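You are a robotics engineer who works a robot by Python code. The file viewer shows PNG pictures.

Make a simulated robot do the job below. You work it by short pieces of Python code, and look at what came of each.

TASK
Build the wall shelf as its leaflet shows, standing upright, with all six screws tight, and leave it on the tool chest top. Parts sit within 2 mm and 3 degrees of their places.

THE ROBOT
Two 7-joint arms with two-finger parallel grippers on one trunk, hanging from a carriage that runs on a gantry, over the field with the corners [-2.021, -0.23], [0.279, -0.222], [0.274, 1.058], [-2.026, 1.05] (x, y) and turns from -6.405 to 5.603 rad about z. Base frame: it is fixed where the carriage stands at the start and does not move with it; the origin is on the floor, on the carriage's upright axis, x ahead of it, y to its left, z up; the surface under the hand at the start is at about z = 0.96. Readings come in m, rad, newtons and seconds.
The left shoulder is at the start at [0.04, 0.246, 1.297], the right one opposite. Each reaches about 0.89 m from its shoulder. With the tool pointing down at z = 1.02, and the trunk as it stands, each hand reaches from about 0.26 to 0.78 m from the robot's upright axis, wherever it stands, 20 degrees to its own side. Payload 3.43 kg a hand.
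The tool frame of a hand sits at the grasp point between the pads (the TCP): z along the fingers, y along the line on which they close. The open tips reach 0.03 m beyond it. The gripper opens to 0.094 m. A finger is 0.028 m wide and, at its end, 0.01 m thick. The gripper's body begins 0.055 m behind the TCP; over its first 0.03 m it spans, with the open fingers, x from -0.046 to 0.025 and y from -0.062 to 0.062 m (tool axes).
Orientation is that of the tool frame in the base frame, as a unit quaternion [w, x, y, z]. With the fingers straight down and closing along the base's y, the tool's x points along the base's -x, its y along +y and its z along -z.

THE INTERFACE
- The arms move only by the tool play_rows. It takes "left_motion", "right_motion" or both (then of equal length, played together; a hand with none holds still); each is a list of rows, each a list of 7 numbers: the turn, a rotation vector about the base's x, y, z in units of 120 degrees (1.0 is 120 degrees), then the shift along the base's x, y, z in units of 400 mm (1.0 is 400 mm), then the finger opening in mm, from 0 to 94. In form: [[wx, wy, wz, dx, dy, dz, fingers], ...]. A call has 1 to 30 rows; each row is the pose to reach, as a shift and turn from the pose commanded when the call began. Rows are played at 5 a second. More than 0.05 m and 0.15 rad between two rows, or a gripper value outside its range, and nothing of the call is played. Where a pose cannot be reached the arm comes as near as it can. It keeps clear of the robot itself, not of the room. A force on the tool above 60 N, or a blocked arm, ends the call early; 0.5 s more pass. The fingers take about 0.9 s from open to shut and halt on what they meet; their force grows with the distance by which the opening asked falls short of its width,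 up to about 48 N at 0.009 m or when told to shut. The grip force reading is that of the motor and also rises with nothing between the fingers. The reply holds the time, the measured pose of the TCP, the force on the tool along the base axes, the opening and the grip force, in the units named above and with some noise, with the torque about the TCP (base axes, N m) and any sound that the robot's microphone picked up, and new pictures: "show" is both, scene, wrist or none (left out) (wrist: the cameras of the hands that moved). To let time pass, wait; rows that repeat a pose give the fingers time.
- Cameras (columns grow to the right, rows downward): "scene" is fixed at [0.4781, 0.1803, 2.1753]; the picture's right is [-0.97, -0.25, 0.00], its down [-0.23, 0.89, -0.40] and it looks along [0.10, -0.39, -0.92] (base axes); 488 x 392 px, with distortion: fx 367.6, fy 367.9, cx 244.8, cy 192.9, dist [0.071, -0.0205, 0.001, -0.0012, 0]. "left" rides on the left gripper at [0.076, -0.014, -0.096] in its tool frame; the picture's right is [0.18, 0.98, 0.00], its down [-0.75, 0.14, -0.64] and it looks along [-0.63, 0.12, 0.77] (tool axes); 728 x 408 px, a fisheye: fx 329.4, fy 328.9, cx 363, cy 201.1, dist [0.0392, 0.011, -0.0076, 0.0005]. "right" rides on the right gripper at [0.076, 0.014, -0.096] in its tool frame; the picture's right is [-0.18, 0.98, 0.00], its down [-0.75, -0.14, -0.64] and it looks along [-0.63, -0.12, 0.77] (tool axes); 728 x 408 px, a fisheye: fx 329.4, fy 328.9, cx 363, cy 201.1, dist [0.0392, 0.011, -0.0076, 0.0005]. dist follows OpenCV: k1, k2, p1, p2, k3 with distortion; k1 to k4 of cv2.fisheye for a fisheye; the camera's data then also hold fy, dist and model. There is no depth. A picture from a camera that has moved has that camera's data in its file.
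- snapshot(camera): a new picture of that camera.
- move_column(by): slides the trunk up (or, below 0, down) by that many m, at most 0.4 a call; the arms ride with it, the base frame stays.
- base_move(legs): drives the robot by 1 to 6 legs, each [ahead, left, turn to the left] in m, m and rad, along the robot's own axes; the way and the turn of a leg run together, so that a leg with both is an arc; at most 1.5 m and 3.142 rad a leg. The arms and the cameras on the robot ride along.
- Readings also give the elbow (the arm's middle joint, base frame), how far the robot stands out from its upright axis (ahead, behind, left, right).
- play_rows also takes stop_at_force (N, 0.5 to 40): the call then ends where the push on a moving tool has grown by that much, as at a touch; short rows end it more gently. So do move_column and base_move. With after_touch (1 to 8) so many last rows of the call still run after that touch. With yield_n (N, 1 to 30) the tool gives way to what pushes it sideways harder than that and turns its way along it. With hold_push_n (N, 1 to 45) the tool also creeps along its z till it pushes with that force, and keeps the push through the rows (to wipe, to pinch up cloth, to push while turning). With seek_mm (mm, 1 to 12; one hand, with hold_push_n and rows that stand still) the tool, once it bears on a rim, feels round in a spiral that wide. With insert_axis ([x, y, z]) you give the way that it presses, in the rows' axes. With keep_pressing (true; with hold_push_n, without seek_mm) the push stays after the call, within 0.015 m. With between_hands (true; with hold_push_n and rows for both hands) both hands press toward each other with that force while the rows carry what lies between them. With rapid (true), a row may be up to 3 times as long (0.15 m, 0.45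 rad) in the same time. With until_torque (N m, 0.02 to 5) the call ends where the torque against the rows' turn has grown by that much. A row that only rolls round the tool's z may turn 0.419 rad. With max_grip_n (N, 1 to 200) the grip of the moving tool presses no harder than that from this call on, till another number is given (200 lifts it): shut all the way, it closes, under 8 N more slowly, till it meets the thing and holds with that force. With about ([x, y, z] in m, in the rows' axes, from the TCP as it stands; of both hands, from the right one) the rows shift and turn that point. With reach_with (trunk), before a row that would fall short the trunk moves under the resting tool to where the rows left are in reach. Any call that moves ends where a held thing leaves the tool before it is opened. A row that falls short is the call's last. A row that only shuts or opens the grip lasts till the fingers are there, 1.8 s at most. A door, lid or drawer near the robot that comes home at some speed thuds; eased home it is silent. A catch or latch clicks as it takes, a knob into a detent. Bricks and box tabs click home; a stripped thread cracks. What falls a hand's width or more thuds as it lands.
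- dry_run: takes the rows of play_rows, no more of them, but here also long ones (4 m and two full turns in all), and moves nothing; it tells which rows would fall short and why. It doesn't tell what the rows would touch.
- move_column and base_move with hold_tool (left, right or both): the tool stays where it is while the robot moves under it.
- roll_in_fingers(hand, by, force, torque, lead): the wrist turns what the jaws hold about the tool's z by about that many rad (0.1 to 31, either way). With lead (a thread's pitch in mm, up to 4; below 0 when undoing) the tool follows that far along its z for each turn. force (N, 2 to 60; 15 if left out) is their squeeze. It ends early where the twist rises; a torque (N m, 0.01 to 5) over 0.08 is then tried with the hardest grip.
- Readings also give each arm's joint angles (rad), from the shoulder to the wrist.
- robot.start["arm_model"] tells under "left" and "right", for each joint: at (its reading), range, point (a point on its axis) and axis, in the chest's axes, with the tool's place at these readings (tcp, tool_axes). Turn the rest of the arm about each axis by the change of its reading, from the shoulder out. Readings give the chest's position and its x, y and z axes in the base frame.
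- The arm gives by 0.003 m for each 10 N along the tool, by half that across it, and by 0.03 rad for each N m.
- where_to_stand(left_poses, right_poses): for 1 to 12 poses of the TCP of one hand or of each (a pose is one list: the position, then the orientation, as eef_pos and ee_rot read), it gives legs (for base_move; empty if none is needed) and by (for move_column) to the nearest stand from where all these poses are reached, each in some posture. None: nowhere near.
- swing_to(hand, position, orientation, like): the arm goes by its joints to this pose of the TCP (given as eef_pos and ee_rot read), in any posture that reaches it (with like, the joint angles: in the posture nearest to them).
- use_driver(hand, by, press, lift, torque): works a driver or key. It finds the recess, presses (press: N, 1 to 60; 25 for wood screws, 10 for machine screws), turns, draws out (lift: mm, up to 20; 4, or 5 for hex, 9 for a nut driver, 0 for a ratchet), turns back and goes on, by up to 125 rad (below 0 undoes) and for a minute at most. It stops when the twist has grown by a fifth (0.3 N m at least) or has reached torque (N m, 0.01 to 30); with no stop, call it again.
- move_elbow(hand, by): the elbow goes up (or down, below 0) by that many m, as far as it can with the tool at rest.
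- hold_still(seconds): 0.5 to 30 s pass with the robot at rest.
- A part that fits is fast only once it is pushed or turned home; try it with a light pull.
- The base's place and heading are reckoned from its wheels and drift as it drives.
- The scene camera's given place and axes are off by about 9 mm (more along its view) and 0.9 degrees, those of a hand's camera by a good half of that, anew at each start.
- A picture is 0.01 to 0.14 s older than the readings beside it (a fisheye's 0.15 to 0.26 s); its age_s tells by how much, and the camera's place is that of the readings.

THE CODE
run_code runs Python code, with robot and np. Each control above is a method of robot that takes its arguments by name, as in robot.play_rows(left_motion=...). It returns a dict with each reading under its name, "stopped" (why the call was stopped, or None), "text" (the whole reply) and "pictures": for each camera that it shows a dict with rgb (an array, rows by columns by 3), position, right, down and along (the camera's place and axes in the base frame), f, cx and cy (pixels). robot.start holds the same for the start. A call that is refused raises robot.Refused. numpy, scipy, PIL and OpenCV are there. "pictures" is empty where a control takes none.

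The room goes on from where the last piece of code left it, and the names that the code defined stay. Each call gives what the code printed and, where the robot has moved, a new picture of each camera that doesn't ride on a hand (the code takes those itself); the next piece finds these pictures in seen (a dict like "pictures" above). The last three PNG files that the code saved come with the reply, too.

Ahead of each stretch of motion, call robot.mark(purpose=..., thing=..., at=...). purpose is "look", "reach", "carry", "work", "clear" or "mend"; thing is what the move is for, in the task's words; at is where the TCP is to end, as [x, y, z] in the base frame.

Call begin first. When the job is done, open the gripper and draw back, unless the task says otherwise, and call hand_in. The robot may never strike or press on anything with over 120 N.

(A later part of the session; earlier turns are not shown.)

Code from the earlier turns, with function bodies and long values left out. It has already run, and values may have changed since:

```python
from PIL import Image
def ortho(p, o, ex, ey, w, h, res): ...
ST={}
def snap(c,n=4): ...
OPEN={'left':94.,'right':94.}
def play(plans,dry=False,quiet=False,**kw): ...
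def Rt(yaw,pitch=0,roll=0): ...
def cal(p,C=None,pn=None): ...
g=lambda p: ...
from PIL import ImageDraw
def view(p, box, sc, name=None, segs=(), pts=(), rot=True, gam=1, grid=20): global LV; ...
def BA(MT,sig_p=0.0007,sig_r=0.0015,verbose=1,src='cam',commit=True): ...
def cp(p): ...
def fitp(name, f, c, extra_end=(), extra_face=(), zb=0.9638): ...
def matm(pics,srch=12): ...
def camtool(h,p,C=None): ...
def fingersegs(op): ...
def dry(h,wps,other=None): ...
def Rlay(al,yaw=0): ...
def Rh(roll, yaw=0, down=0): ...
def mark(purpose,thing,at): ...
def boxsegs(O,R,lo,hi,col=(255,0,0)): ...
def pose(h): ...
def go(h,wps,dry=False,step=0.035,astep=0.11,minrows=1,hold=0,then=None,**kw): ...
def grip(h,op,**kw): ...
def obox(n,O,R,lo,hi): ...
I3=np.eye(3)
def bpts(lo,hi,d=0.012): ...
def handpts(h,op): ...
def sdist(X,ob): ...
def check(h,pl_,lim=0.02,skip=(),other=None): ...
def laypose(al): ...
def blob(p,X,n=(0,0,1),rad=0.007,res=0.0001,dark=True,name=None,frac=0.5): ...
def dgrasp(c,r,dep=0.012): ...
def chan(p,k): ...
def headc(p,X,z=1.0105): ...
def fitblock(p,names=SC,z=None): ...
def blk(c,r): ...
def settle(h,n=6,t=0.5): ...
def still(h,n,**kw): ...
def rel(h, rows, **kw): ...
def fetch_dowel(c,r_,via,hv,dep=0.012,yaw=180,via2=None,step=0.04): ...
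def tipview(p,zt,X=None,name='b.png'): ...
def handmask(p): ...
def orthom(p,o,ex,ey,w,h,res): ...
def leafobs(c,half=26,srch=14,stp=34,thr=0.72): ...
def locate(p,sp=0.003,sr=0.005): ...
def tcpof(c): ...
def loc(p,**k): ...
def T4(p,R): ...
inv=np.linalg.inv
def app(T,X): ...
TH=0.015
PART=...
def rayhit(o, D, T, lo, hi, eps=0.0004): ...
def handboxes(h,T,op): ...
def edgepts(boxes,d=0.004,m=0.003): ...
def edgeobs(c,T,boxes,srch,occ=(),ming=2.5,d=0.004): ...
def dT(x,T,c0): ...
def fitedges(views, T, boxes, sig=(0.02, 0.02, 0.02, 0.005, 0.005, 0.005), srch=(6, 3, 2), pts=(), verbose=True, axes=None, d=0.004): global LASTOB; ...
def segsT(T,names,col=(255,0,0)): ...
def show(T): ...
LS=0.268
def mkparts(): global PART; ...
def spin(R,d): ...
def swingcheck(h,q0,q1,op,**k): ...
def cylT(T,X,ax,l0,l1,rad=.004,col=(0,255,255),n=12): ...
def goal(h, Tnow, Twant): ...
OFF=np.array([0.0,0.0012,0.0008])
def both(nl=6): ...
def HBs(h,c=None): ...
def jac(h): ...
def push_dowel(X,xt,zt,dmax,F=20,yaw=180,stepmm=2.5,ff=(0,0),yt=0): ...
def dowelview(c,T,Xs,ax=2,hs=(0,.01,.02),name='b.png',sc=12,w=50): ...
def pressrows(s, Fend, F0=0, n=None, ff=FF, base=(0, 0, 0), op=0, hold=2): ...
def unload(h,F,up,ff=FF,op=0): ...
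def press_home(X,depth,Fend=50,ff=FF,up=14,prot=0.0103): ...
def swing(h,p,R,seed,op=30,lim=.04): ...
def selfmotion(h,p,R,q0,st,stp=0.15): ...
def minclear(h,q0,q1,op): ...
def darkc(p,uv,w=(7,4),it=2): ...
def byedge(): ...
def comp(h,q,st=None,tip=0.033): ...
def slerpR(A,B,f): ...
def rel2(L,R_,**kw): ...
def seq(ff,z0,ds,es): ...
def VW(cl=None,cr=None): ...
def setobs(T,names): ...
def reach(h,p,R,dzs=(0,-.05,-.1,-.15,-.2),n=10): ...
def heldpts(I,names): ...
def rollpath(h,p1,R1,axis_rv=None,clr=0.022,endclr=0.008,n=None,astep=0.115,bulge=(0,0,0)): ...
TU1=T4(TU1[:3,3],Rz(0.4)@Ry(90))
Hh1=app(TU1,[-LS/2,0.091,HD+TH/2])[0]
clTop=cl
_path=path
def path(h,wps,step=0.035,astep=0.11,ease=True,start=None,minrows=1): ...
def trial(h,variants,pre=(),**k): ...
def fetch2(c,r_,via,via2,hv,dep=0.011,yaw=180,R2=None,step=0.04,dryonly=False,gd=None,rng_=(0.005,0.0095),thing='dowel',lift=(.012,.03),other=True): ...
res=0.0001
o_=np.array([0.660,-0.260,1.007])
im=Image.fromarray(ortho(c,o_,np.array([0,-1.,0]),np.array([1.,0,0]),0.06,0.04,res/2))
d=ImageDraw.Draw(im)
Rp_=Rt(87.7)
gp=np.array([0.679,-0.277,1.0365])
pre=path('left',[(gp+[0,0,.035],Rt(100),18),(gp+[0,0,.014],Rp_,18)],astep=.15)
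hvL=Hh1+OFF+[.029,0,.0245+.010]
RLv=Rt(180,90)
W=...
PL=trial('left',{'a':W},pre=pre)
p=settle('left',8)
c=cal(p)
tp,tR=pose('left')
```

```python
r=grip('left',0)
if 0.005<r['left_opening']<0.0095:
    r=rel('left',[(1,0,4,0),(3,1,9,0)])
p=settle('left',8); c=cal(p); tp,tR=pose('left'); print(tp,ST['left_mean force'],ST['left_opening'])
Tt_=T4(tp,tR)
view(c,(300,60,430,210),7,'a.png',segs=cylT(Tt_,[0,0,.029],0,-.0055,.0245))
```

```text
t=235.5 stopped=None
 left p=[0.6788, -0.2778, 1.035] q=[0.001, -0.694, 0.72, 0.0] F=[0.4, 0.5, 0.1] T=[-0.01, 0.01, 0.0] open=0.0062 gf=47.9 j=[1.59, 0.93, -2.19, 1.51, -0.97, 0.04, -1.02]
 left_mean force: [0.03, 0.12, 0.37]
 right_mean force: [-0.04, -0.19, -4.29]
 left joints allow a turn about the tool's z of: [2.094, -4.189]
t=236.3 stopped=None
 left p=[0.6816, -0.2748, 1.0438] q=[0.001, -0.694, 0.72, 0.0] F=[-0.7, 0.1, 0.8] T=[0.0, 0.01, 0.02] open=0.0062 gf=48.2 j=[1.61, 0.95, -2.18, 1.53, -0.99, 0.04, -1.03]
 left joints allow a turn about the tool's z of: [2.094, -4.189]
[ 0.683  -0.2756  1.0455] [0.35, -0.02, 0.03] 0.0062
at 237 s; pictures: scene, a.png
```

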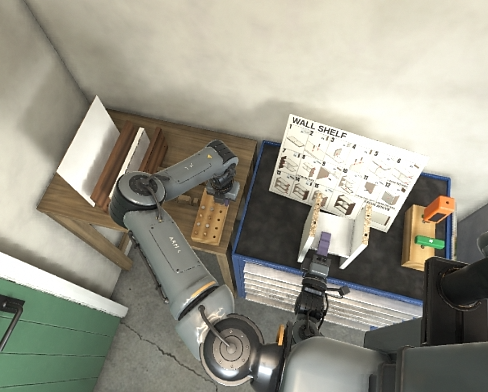

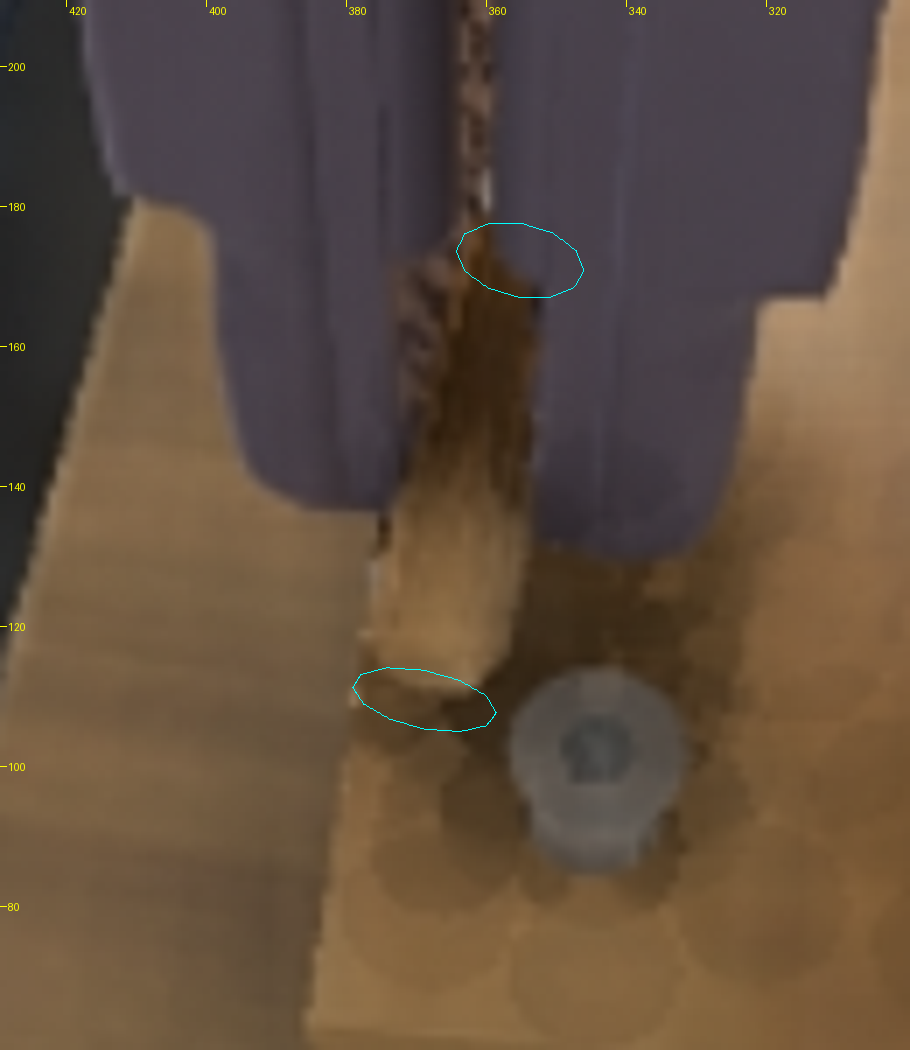

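```python
HP=[PART['top'],PART['div'],PART['mid']]
TA=fitedges(VW(clTop,None),TU1,HP,sig=(.01,.01,.02,.003,.003,.002)); show(TA); byedge()
def endview(c,T,X0,name,Yr=(0,.135),Zr=(.112,.14),res=.0001,marks=()):
    o=app(T,[X0,Yr[0],Zr[0]])[0]; im=Image.fromarray(ortho(c,o,T[:3,1],T[:3,2],Yr[1]-Yr[0],Zr[1]-Zr[0],res)); d=ImageDraw.Draw(im)
    for k in np.arange(np.ceil(Yr[0]*200),Yr[1]*200): u=(k/200-Yr[0])/res; d.line([u,0,u,8],fill=(255,255,0)); d.text((u+2,8),'%d'%(k*5),fill=(255,255,0))
    for k in np.arange(np.ceil(Zr[0]*200),Zr[1]*200): u=(k/200-Zr[0])/res; d.line([0,u,8,u],fill=(255,255,0)); d.text((10,u-5),'%d'%(k*5),fill=(255,255,0))
    for Y,Z,rad in marks: u,v=(Y-Yr[0])/res,(Z-Zr[0])/res; d.ellipse([u-rad/res,v-rad/res,u+rad/res,v+rad/res],outline=(0,255,0))
    if name: im.save(name)
    return im
endview(clTop,TA,-LS/2,'c.png',marks=[(.091,.126,.00425),(.035,.126,.0025)])
DT=np.array([.0225,0,.0285]); hvL=Hh1+OFF-RLv@DT+[0,0,.009]
mark('carry','dowel',hvL)
tp,tR=pose('left')
W=[(tp+[0,0,.025],tR,0),(np.array([.64,-.25,1.16]),Rt(115,15),0),(np.array([.54,-.21,1.26]),Rt(160,55),0),(hvL+[.02,0,.012],Rt(180,85),0),(hvL,RLv,0)]
PL=trial('left',{'a':W},astep=.12)
if PL is not None:
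    r=play({'left':PL}); cl,cr=both()
    TB=fitedges(VW(cl,cr),TA,HP,sig=(.005,.005,.01,.002,.002,.002)); show(TB); byedge()
    Tt_=T4(*tcpof(cl))
    view(cl,(280,20,450,190),6,'a.png',segs=cylT(Tt_,[0,0,DT[2]],0,DT[0]-.002,DT[0]-.002)+cylT(Tt_,[0,0,DT[2]],0,DT[0],DT[0],rad=.003)+cylT(TB,[-LS/2,.091,.126],0,0,0,col=(0,255,0))+segsT(TB,['top']))
    view(cr,(60,150,260,350),5,'b.png',segs=cylT(Tt_,[0,0,DT[2]],0,DT[0]-.002,DT[0]-.02)+segsT(TB,['top']))
```

```text
delta (mrad,mm) [-0.3 -3.2 -8.3  0.  -0.7 -2. ] sd [0.67 0.47 1.01 0.07 0.06 0.2 ] [(251, 0.18)]
[ 0.2703 -0.2833  1.0897] rotvec deg [ 0.05 89.82 -0.07]
   left {1: (65, -0.08), 3: (60, -0.11), 4: (21, -0.28), 6: (30, 0.22), 7: (32, -0.05), 8: (3, -0.19), 9: (3, 1.01), 20: (10, 0.16), 21: (5, 0.42), 25: (22, 0.44)}
a dry(21 rows): every row is in reach
rows 21 close: {('tip', 'block'): (0.0155, 0), ('tip', 'top'): (0.0183, 20)}
t=241.4 stopped=None
 left p=[0.4242, -0.1896, 1.2582] q=[-0.002, 0.709, 0.0, -0.705] F=[0.2, 0.3, 0.1] T=[0.01, 0.0, -0.01] open=0.0062 gf=48.4 j=[1.12, 1.28, -1.68, 2.02, 0.03, 0.84, 1.03]
 left joints allow a turn about the tool's z of: [4.189, -1.92]
located left 15 0.05 [ 1.5  0.9  1.   0.7 -3.1 -3.9]
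located right 58 0.05 [ 2.2 -1.9 -0.1  1.   0.5 -3.8]
delta (mrad,mm) [ 6.6  0.8 10.6 -0.1  0.2  1.8] sd [0.55 0.36 0.76 0.04 0.07 0.04] [(51, 0.42), (249, 0.57)]
[ 0.2709 -0.2838  1.0911] rotvec deg [-0.13 89.86  0.71]
   left {1: (17, -0.22), 3: (2, -0.7), 6: (32, -0.53)}
   right {0: (40, -0.57), 2: (15, -1.05), 3: (11, 0.35), 4: (32, 0.45), 5: (32, -0.19), 9: (2, -0.18), 11: (3, -0.63), 21: (8, 0.77), 22: (20, -1.24), 23: (8, -0.38), 25: (21, 0.69), 26: (10, -0.93), 27: (28, 0.23), 30: (19, -0.47)}
at 242 s; pictures: scene, c.png, a.png, b.png
```

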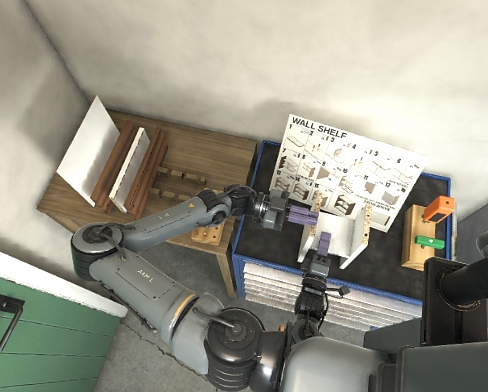

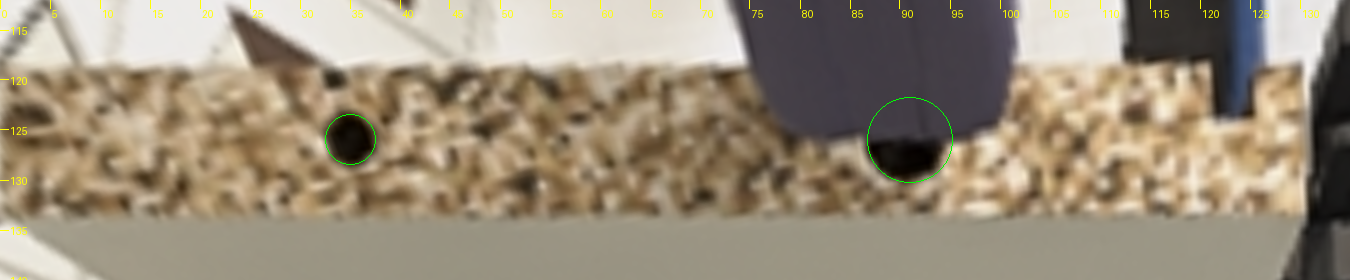

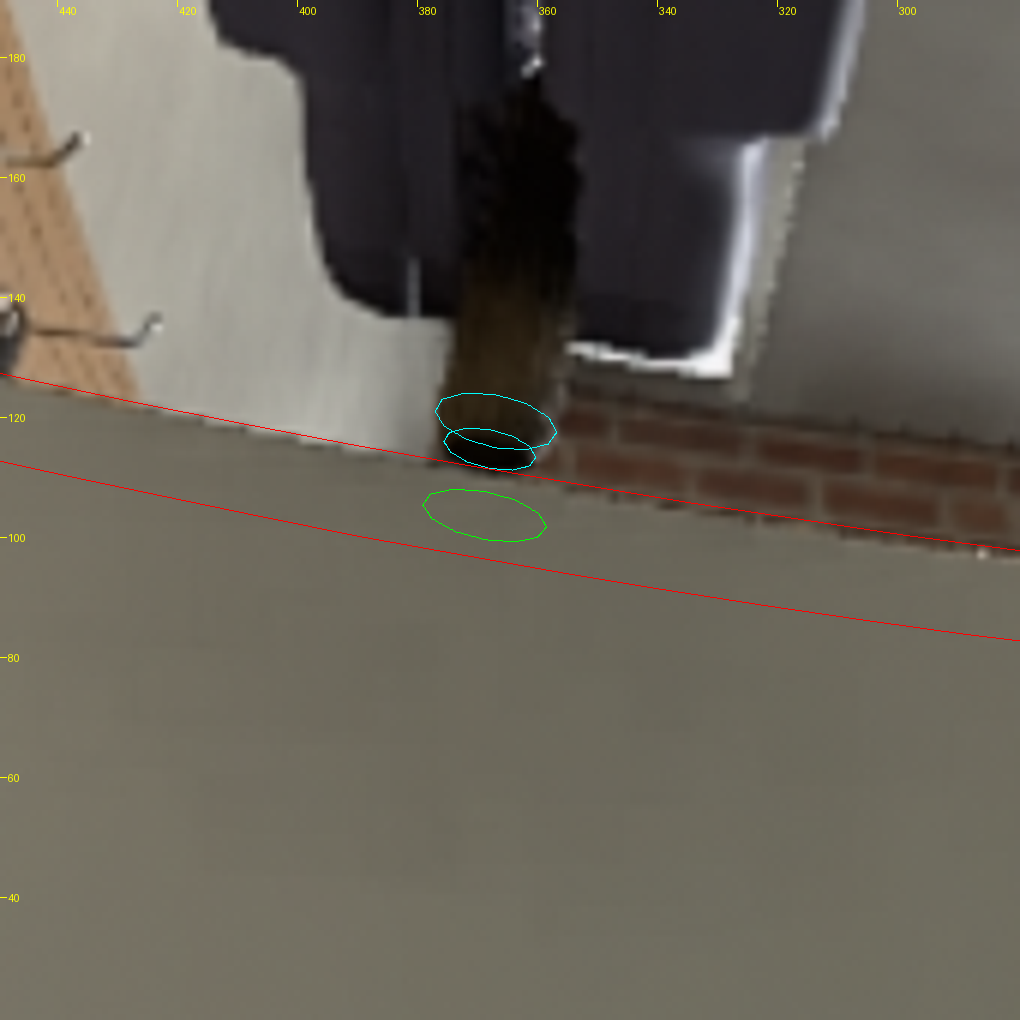

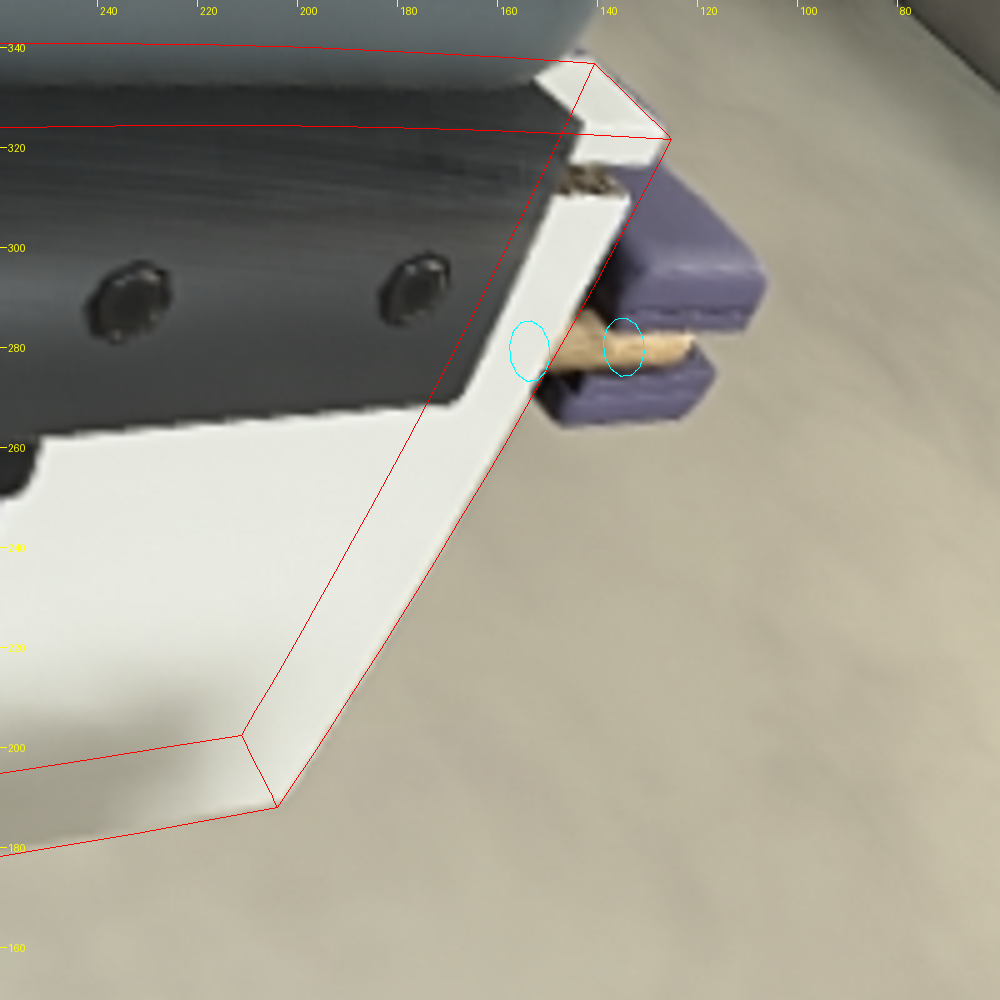

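```python
mark('work','dowel',hvL-[0,0,.018])
z0=pose('left')[0][2]
r=rel('left',[(0,0,-d,0) for d in (3,5,7,9,11,13,15,17,19,21)],stop_at_force=12)
print(z0-pose('left')[0][2]); print(r['right_force'])
p=settle('left'); c=cal(p); print(ST['left_mean force'],ST['right_mean force'])
view(c,(280,60,450,210),6,'a.png')
```

```text
t=244.1 stopped=stopped in row 9 (left hand): the force on the tool changed by as much as was asked; the commanded pose now lies on the row's line, as far along as the tool got
 left p=[0.424, -0.1906, 1.2464] q=[-0.001, -0.707, 0.002, 0.707] F=[0.4, -0.5, 0.5] T=[-0.02, -0.02, 0.02] open=0.0062 gf=47.4 j=[1.09, 1.26, -1.69, 2.0, 0.04, 0.85, 1.01]
 left joints allow a turn about the tool's z of: [4.189, -2.094]
 stopped in row 9 (left hand): the force on the tool changed by as much as was asked; the commanded pose now lies on the row's line, as far along as the tool got
0.011926080557783436
[-0.2, 0.8, -4.6]
[0.51, -1.27, 0.16] [0.01, 0.96, -4.39]
at 245 s; pictures: scene, a.png
```

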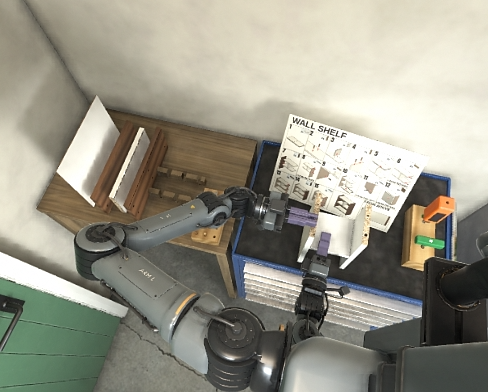

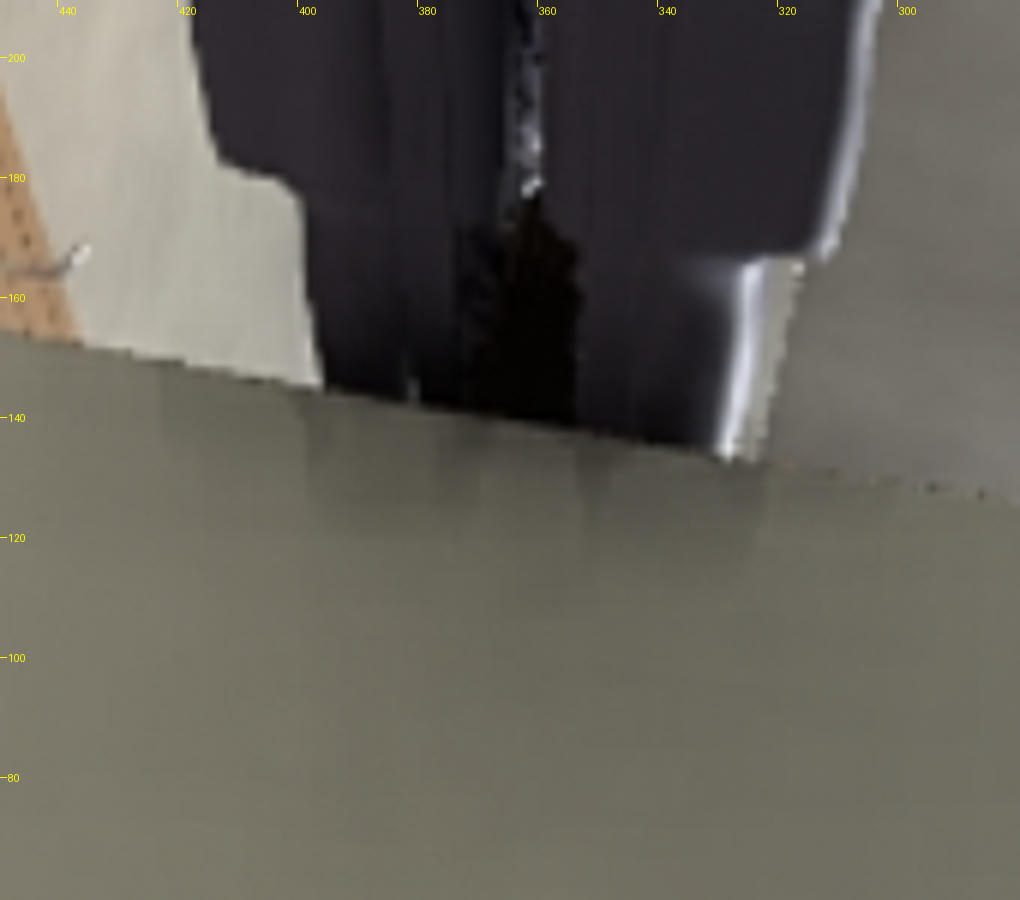

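```python
r=rel('left',[(0.1*d,-0.3+0.15*d,-d,0) for d in (3,5,7,9,11,13)],stop_at_force=19)
print(z0-pose('left')[0][2],pose('left')[0])
p=settle('left'); c=cal(p); print(ST['left_mean force'],ST['right_mean force'])
cr=loc(snap('right',6))
view(cr,(60,200,220,350),6,'b.png')
```

```text
t=246.6 stopped=stopped in row 6 (left hand): the force on the tool changed by as much as was asked; the commanded pose now lies on the row's line, as far along as the tool got
 left p=[0.4241, -0.1894, 1.2426] q=[0.001, -0.703, 0.003, 0.711] F=[-0.6, 0.1, -0.3] T=[0.03, 0.16, -0.03] open=0.0062 gf=47.7 j=[1.07, 1.26, -1.68, 1.99, 0.05, 0.86, 1.0]
 left joints allow a turn about the tool's z of: [4.189, -2.094]
 stopped in row 6 (left hand): the force on the tool changed by as much as was asked; the commanded pose now lies on the row's line, as far along as the tool got
0.014383424723465543 [ 0.4252 -0.1913  1.2422]
[-0.33, 0.62, -0.9] [0.5, -0.11, -4.7]
located right 58 0.05 [ 0.9 -2.9 -1.7  1.4 -0.1 -3.2]
at 247 s; pictures: scene, b.png
```

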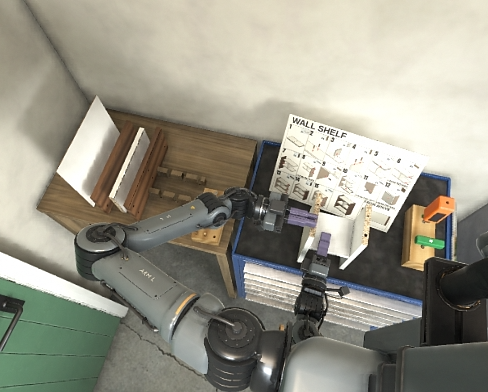

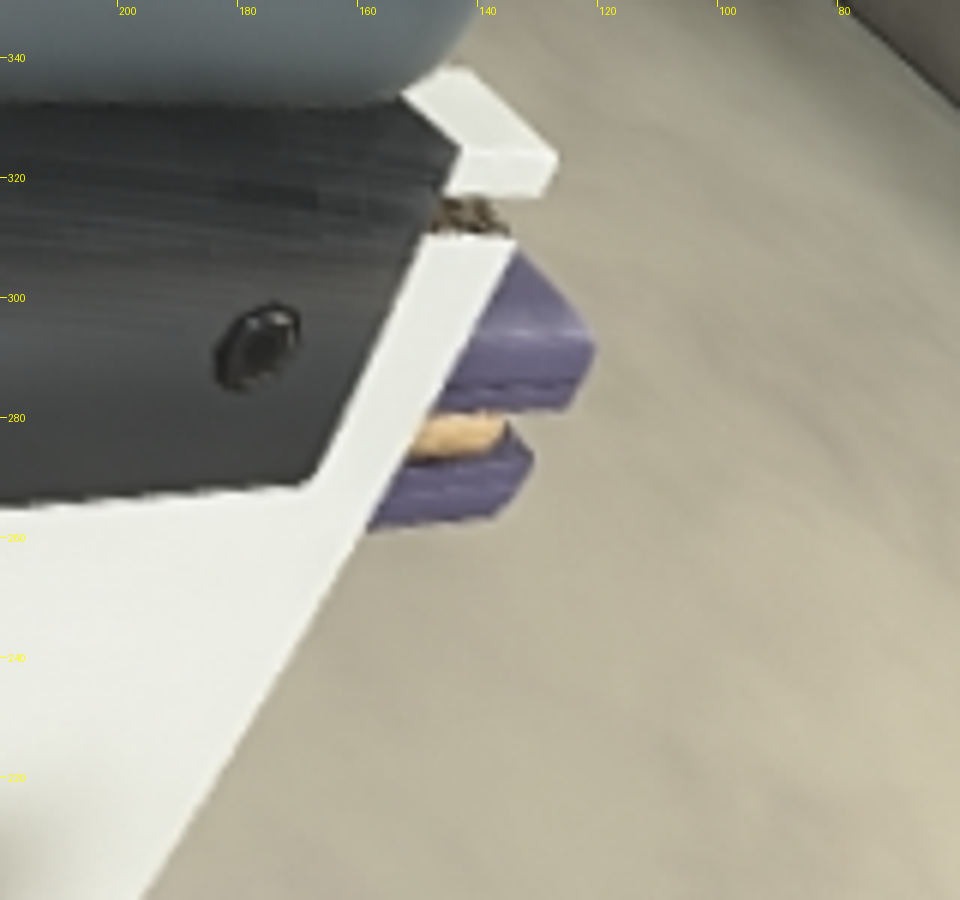

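```python
Hh1=app(TB,[-LS/2,0.0905,.126])[0]; Hh2=app(TA,[-LS/2,0.0905,-TH/2])[0]; print(Hh1,Hh2)
obox('d1',Hh1,I3,(-.004,-.004,0),(.004,.004,.024))
mark('clear','dowel',pose('left')[0]+[.04,0,.01])
r=grip('left',20)
tp,tR=pose('left')
hv=Hh2+OFF+[0,0,.049+.010]
p=fetch2(1,4,[(tp+[.025,0,.006],tR),(np.array([.56,-.21,1.24]),Rt(180,55)),(np.array([.69,-.26,1.13]),Rt(180,8))],
  [(np.array([.66,-.255,1.17]),Rt(180)),(np.array([.52,-.235,1.295]),Rt(180)),(np.array([.36,-.222,1.305]),Rt(180)),(hv+[.025,-.006,.008],Rt(180))],hv)
if p is not None:
    cl=loc(p); TB=fitedges(VW(cl,None),TA,HP,sig=(.005,.005,.01,.002,.002,.002)); show(TB); byedge()
    view(cl,(200,0,520,260),3.5,'a.png',segs=segsT(TB,['top','mid','div'])); tipview(p,.049,Hh2)
    endview(cl,TB,-LS/2,'c.png',Zr=(-.021,.006),marks=[(.0905,-.0075,.00425),(.035,-.0075,.0025)])
```

```text
[ 0.3958 -0.193   1.2259] [ 0.2625 -0.1928  1.2236]
t=247.8 stopped=None
 left p=[0.425, -0.1905, 1.2429] q=[0.0, -0.707, -0.001, 0.707] F=[0.4, 0.5, 0.4] T=[0.01, 0.01, 0.0] open=0.0202 gf=0.0 j=[1.08, 1.26, -1.68, 2.0, 0.04, 0.85, 1.01]
 left_mean force: [-0.71, 0.51, -0.8]
 right_mean force: [0.65, -0.44, -4.71]
 left joints allow a turn about the tool's z of: [4.189, -2.094]
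rows 37 close: {('tip', 'top'): (0.0142, 0), ('tip', 'd1'): (0.0169, 0)}
dry(37 rows): every row is in reach
t=252.3 stopped=None
 left p=[0.7169, -0.2719, 1.0376] q=[-0.001, 1.0, 0.002, 0.0] F=[-0.5, -0.2, 0.9] T=[-0.01, 0.01, 0.01] open=0.0063 gf=48.4 j=[1.42, 1.04, -1.9, 1.45, -1.11, -0.02, 0.41]
 left_mean force: [-0.06, 0.07, 0.05]
 right_mean force: [-0.06, 0.03, -4.32]
 left joints allow a turn about the tool's z of: [3.491, -2.618]
grasp err [ 0.1442 -0.2841  2.1201]
t=256.5 stopped=None
 left p=[0.2607, -0.1923, 1.2829] q=[0.0, 1.0, -0.002, 0.001] F=[0.2, 0.8, -0.1] T=[0.01, 0.01, 0.03] open=0.0063 gf=48.0 j=[2.06, 0.14, -1.87, 1.9, -1.2, 0.39, 1.74]
 left joints allow a turn about the tool's z of: [5.061, -1.222]
located left 149 0.06 [-1.7  0.6  4.4 -0.3 -1.   0. ]
delta (mrad,mm) [ 1.4 -8.1  6.6  0.   2.2  0.9] sd [1.18 1.1  1.44 0.11 0.09 0.2 ] [(168, 0.19)]
[ 0.2708 -0.2815  1.09  ] rotvec deg [-0.19 89.35  0.29]
   left {14: (1, 0.33), 16: (28, -0.19), 20: (15, 0.01), 21: (8, -0.04), 25: (30, 0.17), 26: (1, 0.99), 27: (33, -0.11), 28: (18, 0.1), 30: (28, -0.08), 32: (3, 0.41), 33: (3, 0.38)}
at 257 s; pictures: scene, a.png, b.png, c.png
```

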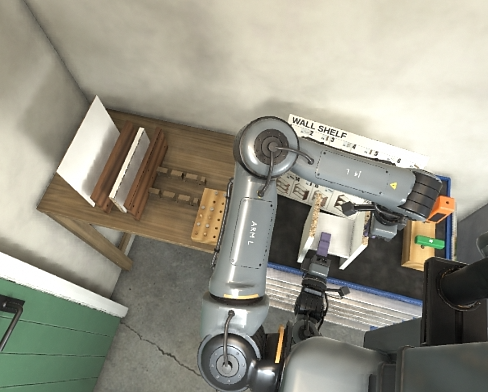

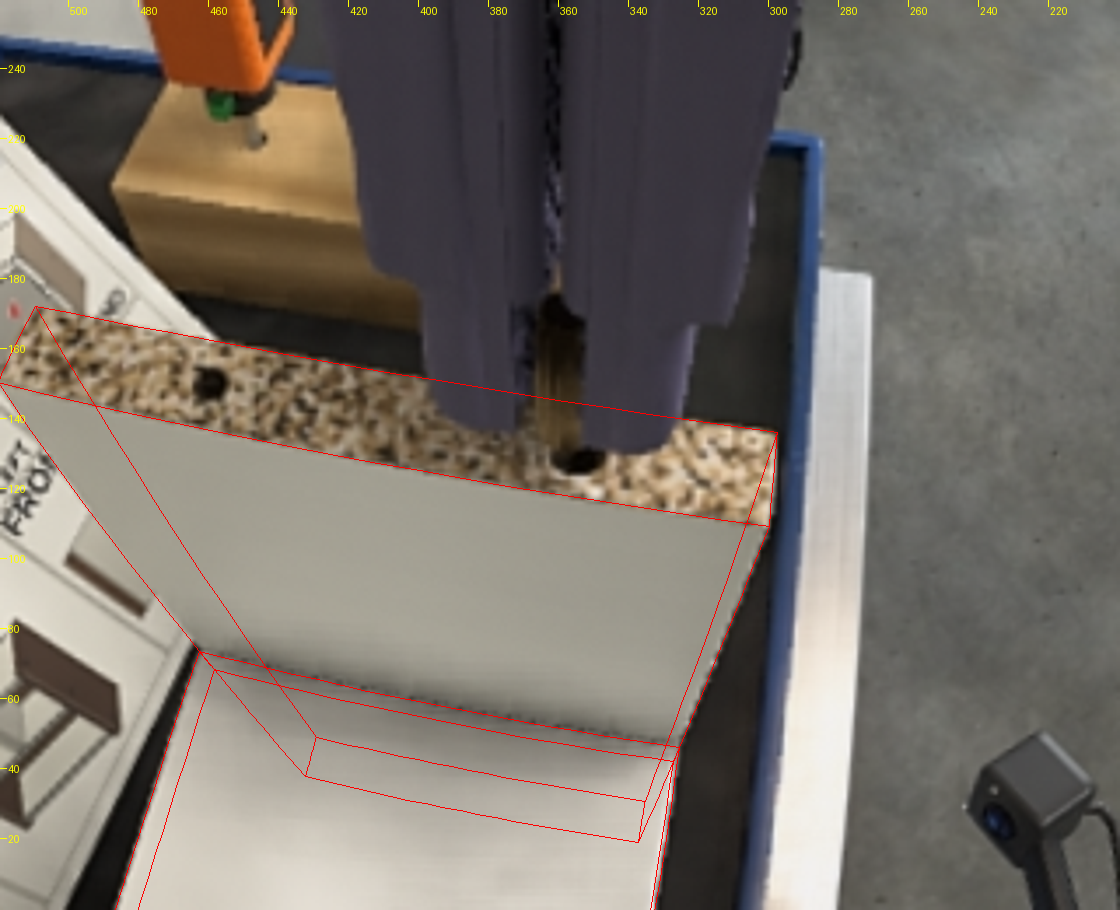

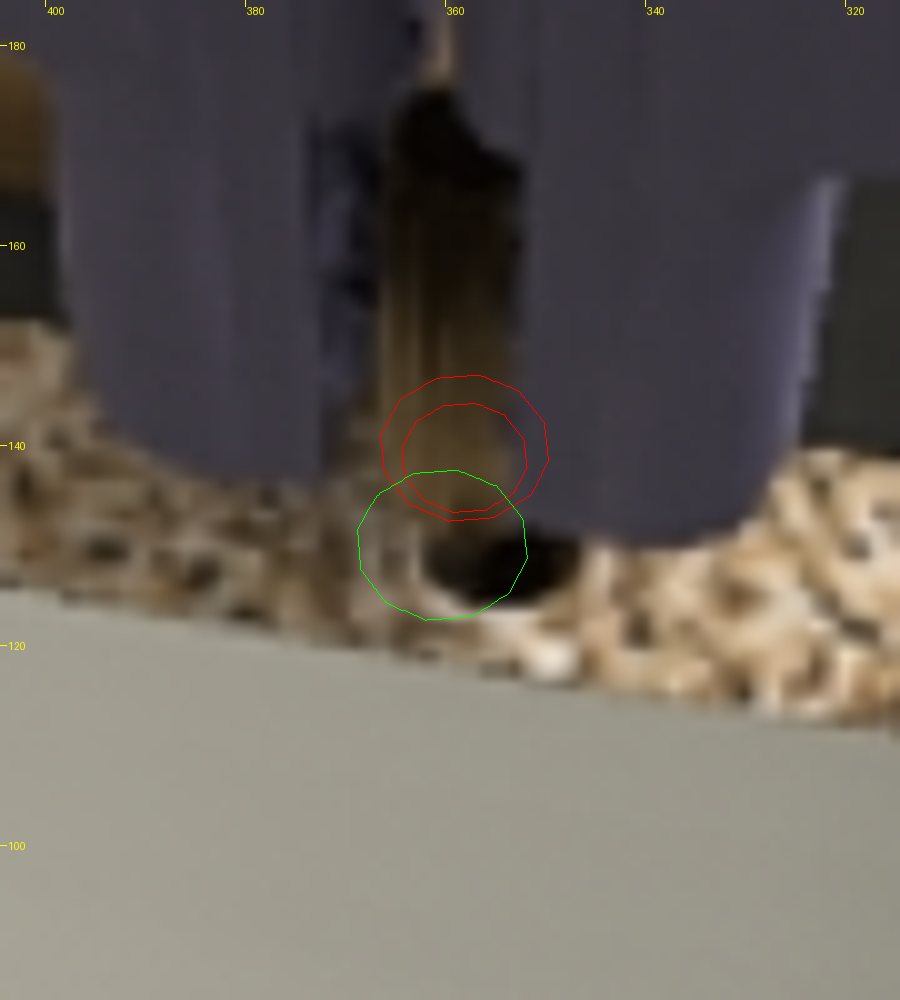

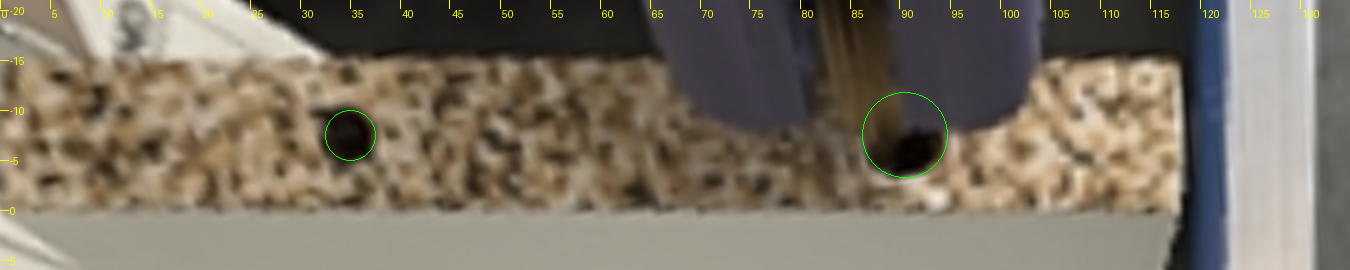

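```python
Tt_=T4(*tcpof(cl)); H2=app(TB,[-LS/2,.0905,-.0075])[0]; print('hole in tool frame',app(inv(Tt_),H2)*1000, H2)
view(cl,(335,112,385,182),14,'a.png',gam=.55,segs=cylT(Tt_,[0,0,0],2,.05,.05,rad=.003,col=(255,0,0))[:12]+cylT(Tt_,[0,0,0],2,.02,.02,rad=.003,col=(255,0,0))[:12],grid=10)
view(cl,(315,30,475,90),8,'b.png')
```

```text
hole in tool frame [[-0.483  -2.1645 57.0912]] [ 0.2613 -0.1912  1.224 ]
at 257 s; pictures: a.png, b.png
```

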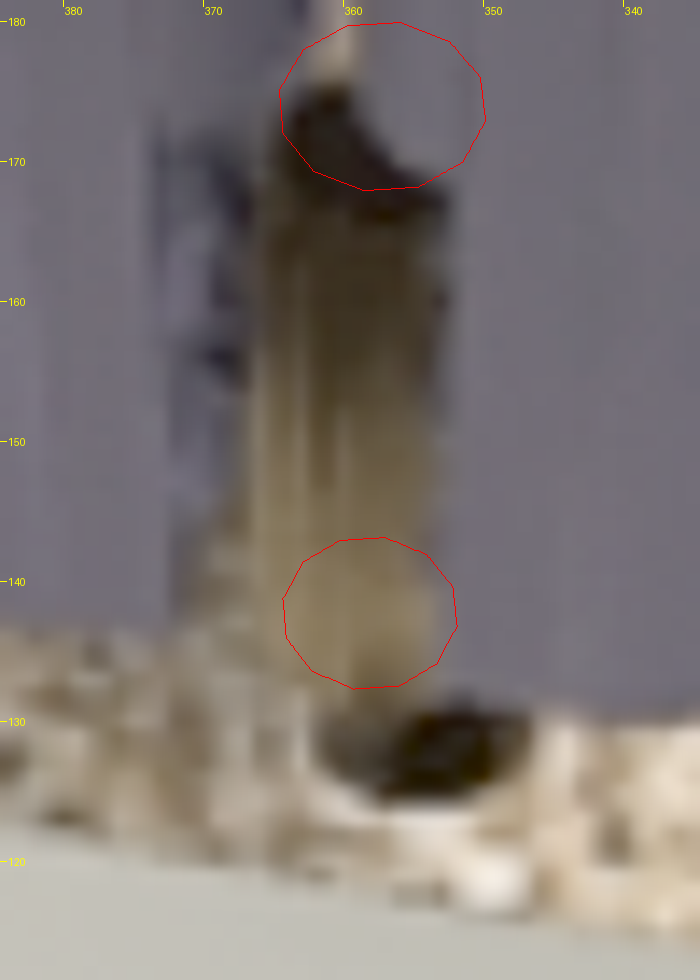

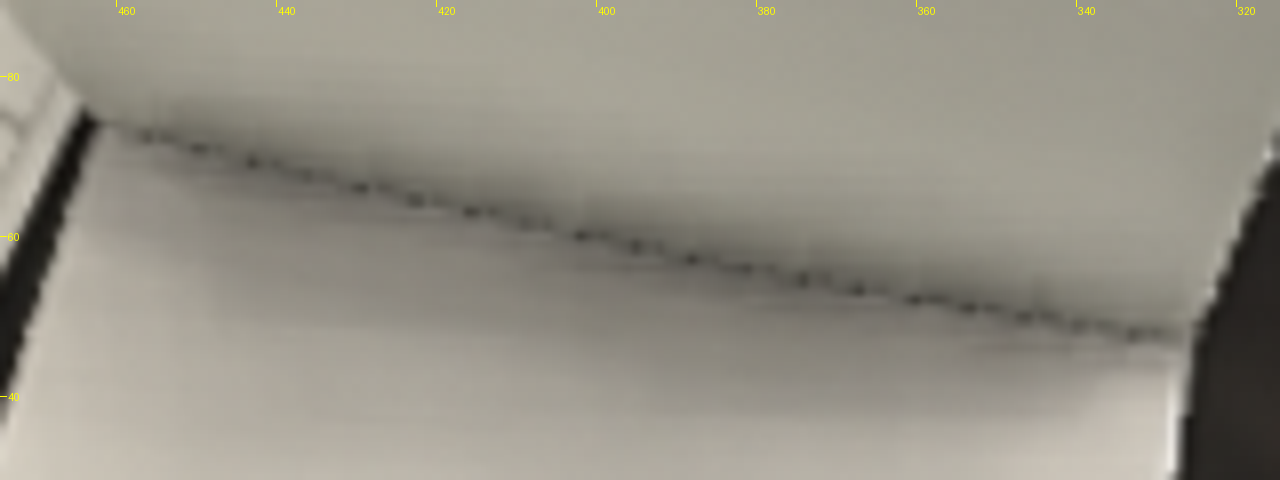

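```python
tp,tR=pose('left'); mark('work','dowel',tp+[-.0013,.0022,-.017])
z0=tp[2]; ff=(.2,.25)
rows=[(-1.3,2.2,-2,0),(-1.3,2.2,-4,0),(-1.3,2.2,-6,0)]+[(-1.3+ff[0]*.48*max(0,d-2),2.2+ff[1]*.48*max(0,d-2),-7-d,0) for d in np.arange(1,21,2.5)]
r=rel('left',rows,stop_at_force=20)
print((z0-pose('left')[0][2])*1000)
p=settle('left'); c=cal(p); print(ST['left_mean force'],ST['right_mean force'])
view(c,(315,100,405,190),9,'a.png',gam=.7)
```

```text
t=259.9 stopped=stopped in row 11 (left hand): the force on the tool changed by as much as was asked; the commanded pose now lies on the row's line, as far along as the tool got
 left p=[0.2589, -0.1895, 1.2644] q=[0.0, 1.0, -0.001, 0.001] F=[1.1, -0.4, -3.8] T=[-0.02, 0.0, 0.03] open=0.0063 gf=48.1 j=[2.04, 0.13, -1.9, 1.91, -1.17, 0.35, 1.76]
 left joints allow a turn about the tool's z of: [5.061, -1.222]
 stopped in row 11 (left hand): the force on the tool changed by as much as was asked; the commanded pose now lies on the row's line, as far along as the tool got
16.343142563015167
[0.74, -0.19, -3.87] [-0.99, 0.59, -4.08]
at 260 s; pictures: scene, a.png
```

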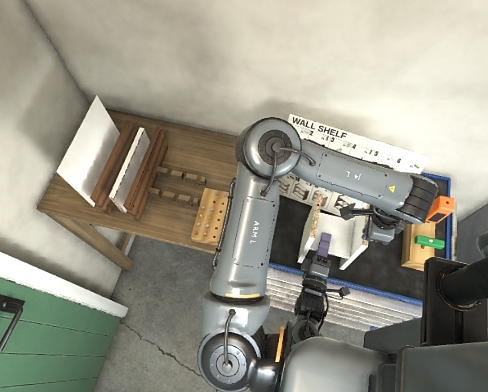

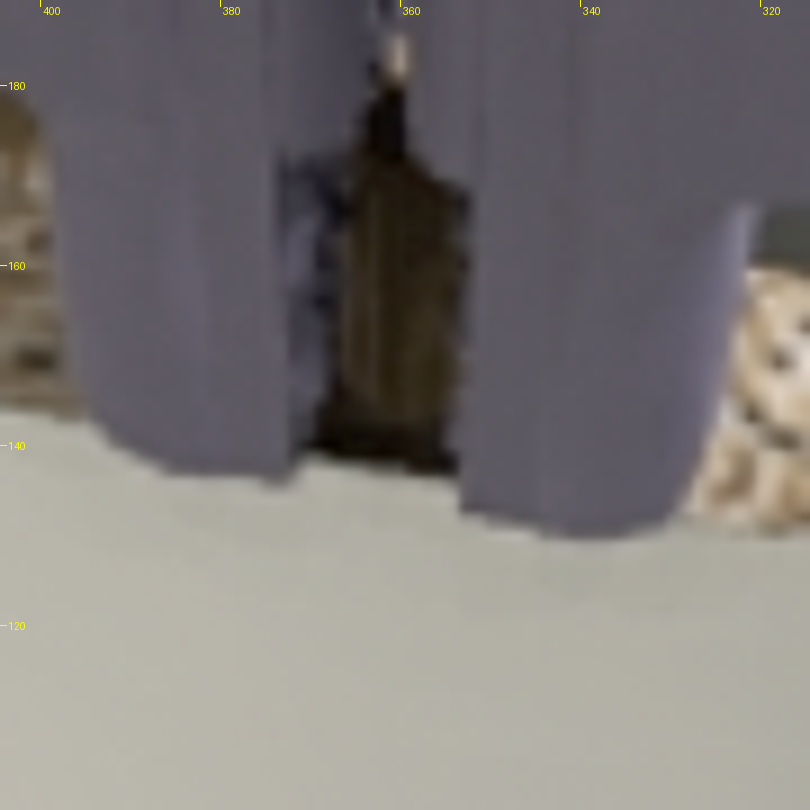

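```python
def press_start(ztop,ff,s,F,dxy=(0,0)):
    dz=(ztop+0.033-pose('left')[0][2])*1000; a,b=dxy
    return rel('left',[(0,0,0,18),(a*.5,b*.5,dz*.7,18),(a,b,dz+4,18),(a,b,dz+4,0),(a,b,dz,0)]+pressrows(s,F,18,base=(a,b,dz),ff=ff))
r=press_start(1.247,(.2,.25),5,32,dxy=(.7,0)); print(r['right_force'])
```

```text
t=265.0 stopped=None
 left p=[0.2608, -0.1872, 1.2748] q=[0.003, 1.0, -0.002, -0.001] F=[-0.6, 3.1, 27.8] T=[0.02, 0.0, -0.05] open=0.0 gf=35.7 j=[2.05, 0.15, -1.88, 1.93, -1.19, 0.36, 1.76]
 left_mean force: [-0.74, 1.45, 28.62]
 right_mean force: [0.02, 1.35, -4.7]
 left joints allow a turn about the tool's z of: [5.061, -1.222]
[0.3, 2.1, -5.1]
at 265 s; pictures: scene
```

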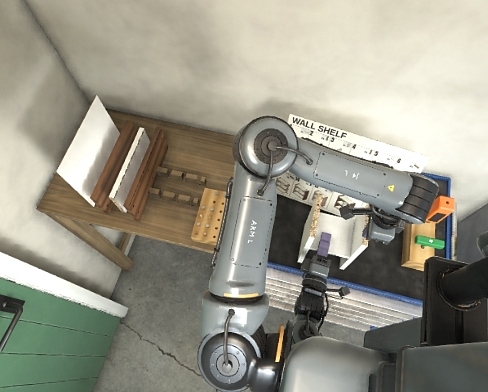

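```python
rows=[(0.1*f,-1.2*f,-15.5*f,0) for f in (.25,.5,.75,1,1,1)]
r=rel('left',rows); print(r['right_force'],'stands out',((r['left_eef_pos'][2]+pose('left')[0][2])/2-0.033-1.2258)*1000)
```

```text
t=266.3 stopped=None
 left p=[0.2606, -0.1886, 1.2673] q=[0.003, 1.0, -0.002, -0.002] F=[1.0, 3.8, 44.8] T=[-0.13, -0.06, 0.02] open=0.0 gf=36.2 j=[2.03, 0.15, -1.88, 1.92, -1.18, 0.34, 1.76]
 left_mean force: [2.44, 6.0, 47.75]
 right_mean force: [-1.33, 2.31, -4.33]
 left joints allow a turn about the tool's z of: [5.061, -1.222]
[0.7, 4.0, -5.8] stands out 7.8002849289637854
at 266 s; pictures: scene
```

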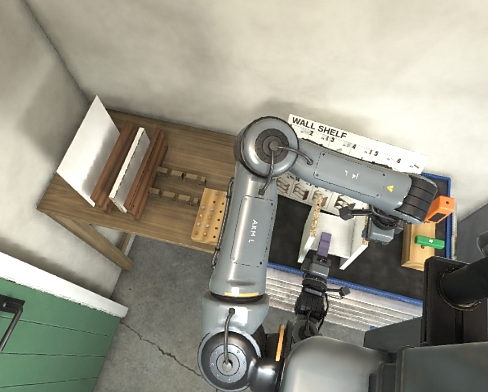

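```python
r=rel('left',[(-1.3,-1,10,0),(-2.7,-2,21,0),(-2.7,-2,34,0),(-1,-2,48,0)])
cl=loc(settle('left')); TB=fitedges(VW(cl,None),TB,HP,sig=(.005,.005,.01,.002,.002,.002)); show(TB)
dowelview(cl,TB,[np.array([-LS/2,.0905,-.0075])],ax=0,hs=(0,-.008,-.010),name='a.png',sc=14,w=35)
```

```text
t=267.6 stopped=None
 left p=[0.2628, -0.1882, 1.2959] q=[0.0, 1.0, -0.003, 0.0] F=[0.9, 0.1, -0.8] T=[0.0, -0.01, 0.0] open=0.0 gf=36.2 j=[2.09, 0.16, -1.86, 1.92, -1.21, 0.42, 1.75]
 left joints allow a turn about the tool's z of: [5.061, -1.222]
located left 153 0.05 [-2.5 -2.1  5.4 -0.7 -2.2 -0.9]
delta (mrad,mm) [ 0.7 -1.8  1.  -0.8  0.7  0. ] sd [1.23 1.09 1.64 0.11 0.1  0.21] [(170, 0.21)]
[ 0.27   -0.2809  1.0898] rotvec deg [-0.2  89.25  0.37]
at 268 s; pictures: scene, a.png
```

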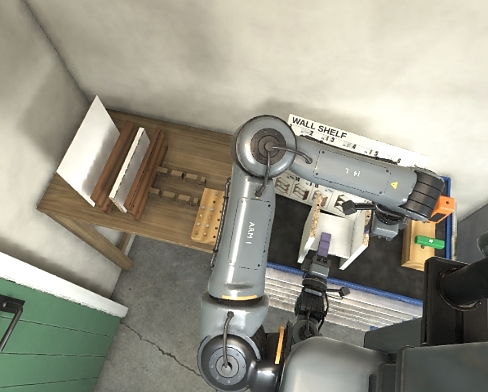

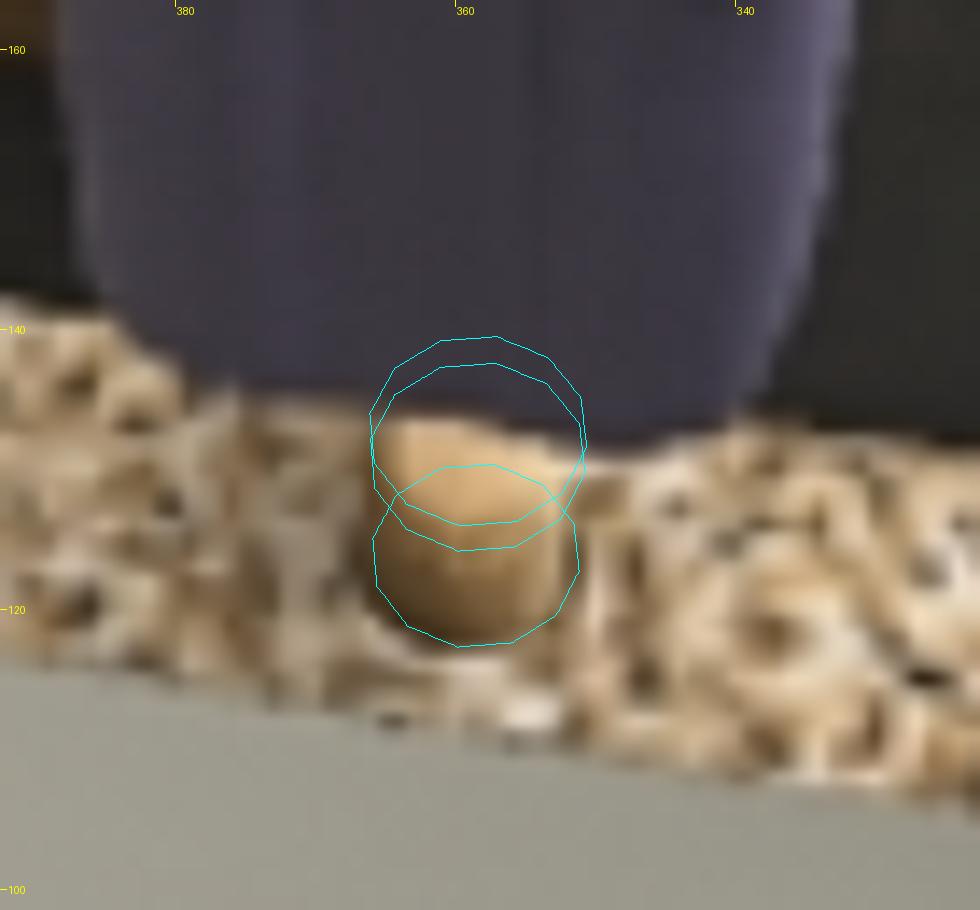

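```python
t1=np.array([0.3958,-0.1905,1.294]); mark('work','dowel',t1-[0,0,.027])
r=go('left',[(t1,Rt(180),0)],step=.035,hold=1)
cl=loc(settle('left')); TA2=fitedges(VW(cl,None),TA,HP,sig=(.005,.005,.01,.002,.002,.002)); show(TA2)
Tt_=T4(*tcpof(cl)); H1=app(TA2,[-LS/2,.0905,.126])[0]; print('hole in tool frame',app(inv(Tt_),H1)*1000, H1)
dowelview(cl,TA2,[np.array([-LS/2,.0905,.126])],ax=0,hs=(0,-.02),name='a.png',sc=14,w=35)
```

```text
t=269.5 stopped=None
 left p=[0.3947, -0.1911, 1.2929] q=[0.002, 1.0, 0.002, 0.0] F=[0.7, -0.3, 0.5] T=[-0.02, 0.03, 0.0] open=0.0 gf=36.5 j=[2.14, 0.52, -1.96, 2.14, -1.23, 0.36, 1.58]
 left joints allow a turn about the tool's z of: [4.712, -1.396]
located left 249 0.08 [-3.7  0.   5.3  0.1 -0.5 -0.1]
delta (mrad,mm) [ 0.1  0.1  3.9 -0.8  2.5 -0.1] sd [0.73 0.48 1.24 0.07 0.07 0.22] [(235, 0.15)]
[ 0.2697 -0.2811  1.0896] rotvec deg [-0.12 89.82  0.11]
hole in tool frame [[-0.4295 -2.6958 67.8941]] [ 0.3951 -0.1902  1.224 ]
at 270 s; pictures: scene, a.png
```

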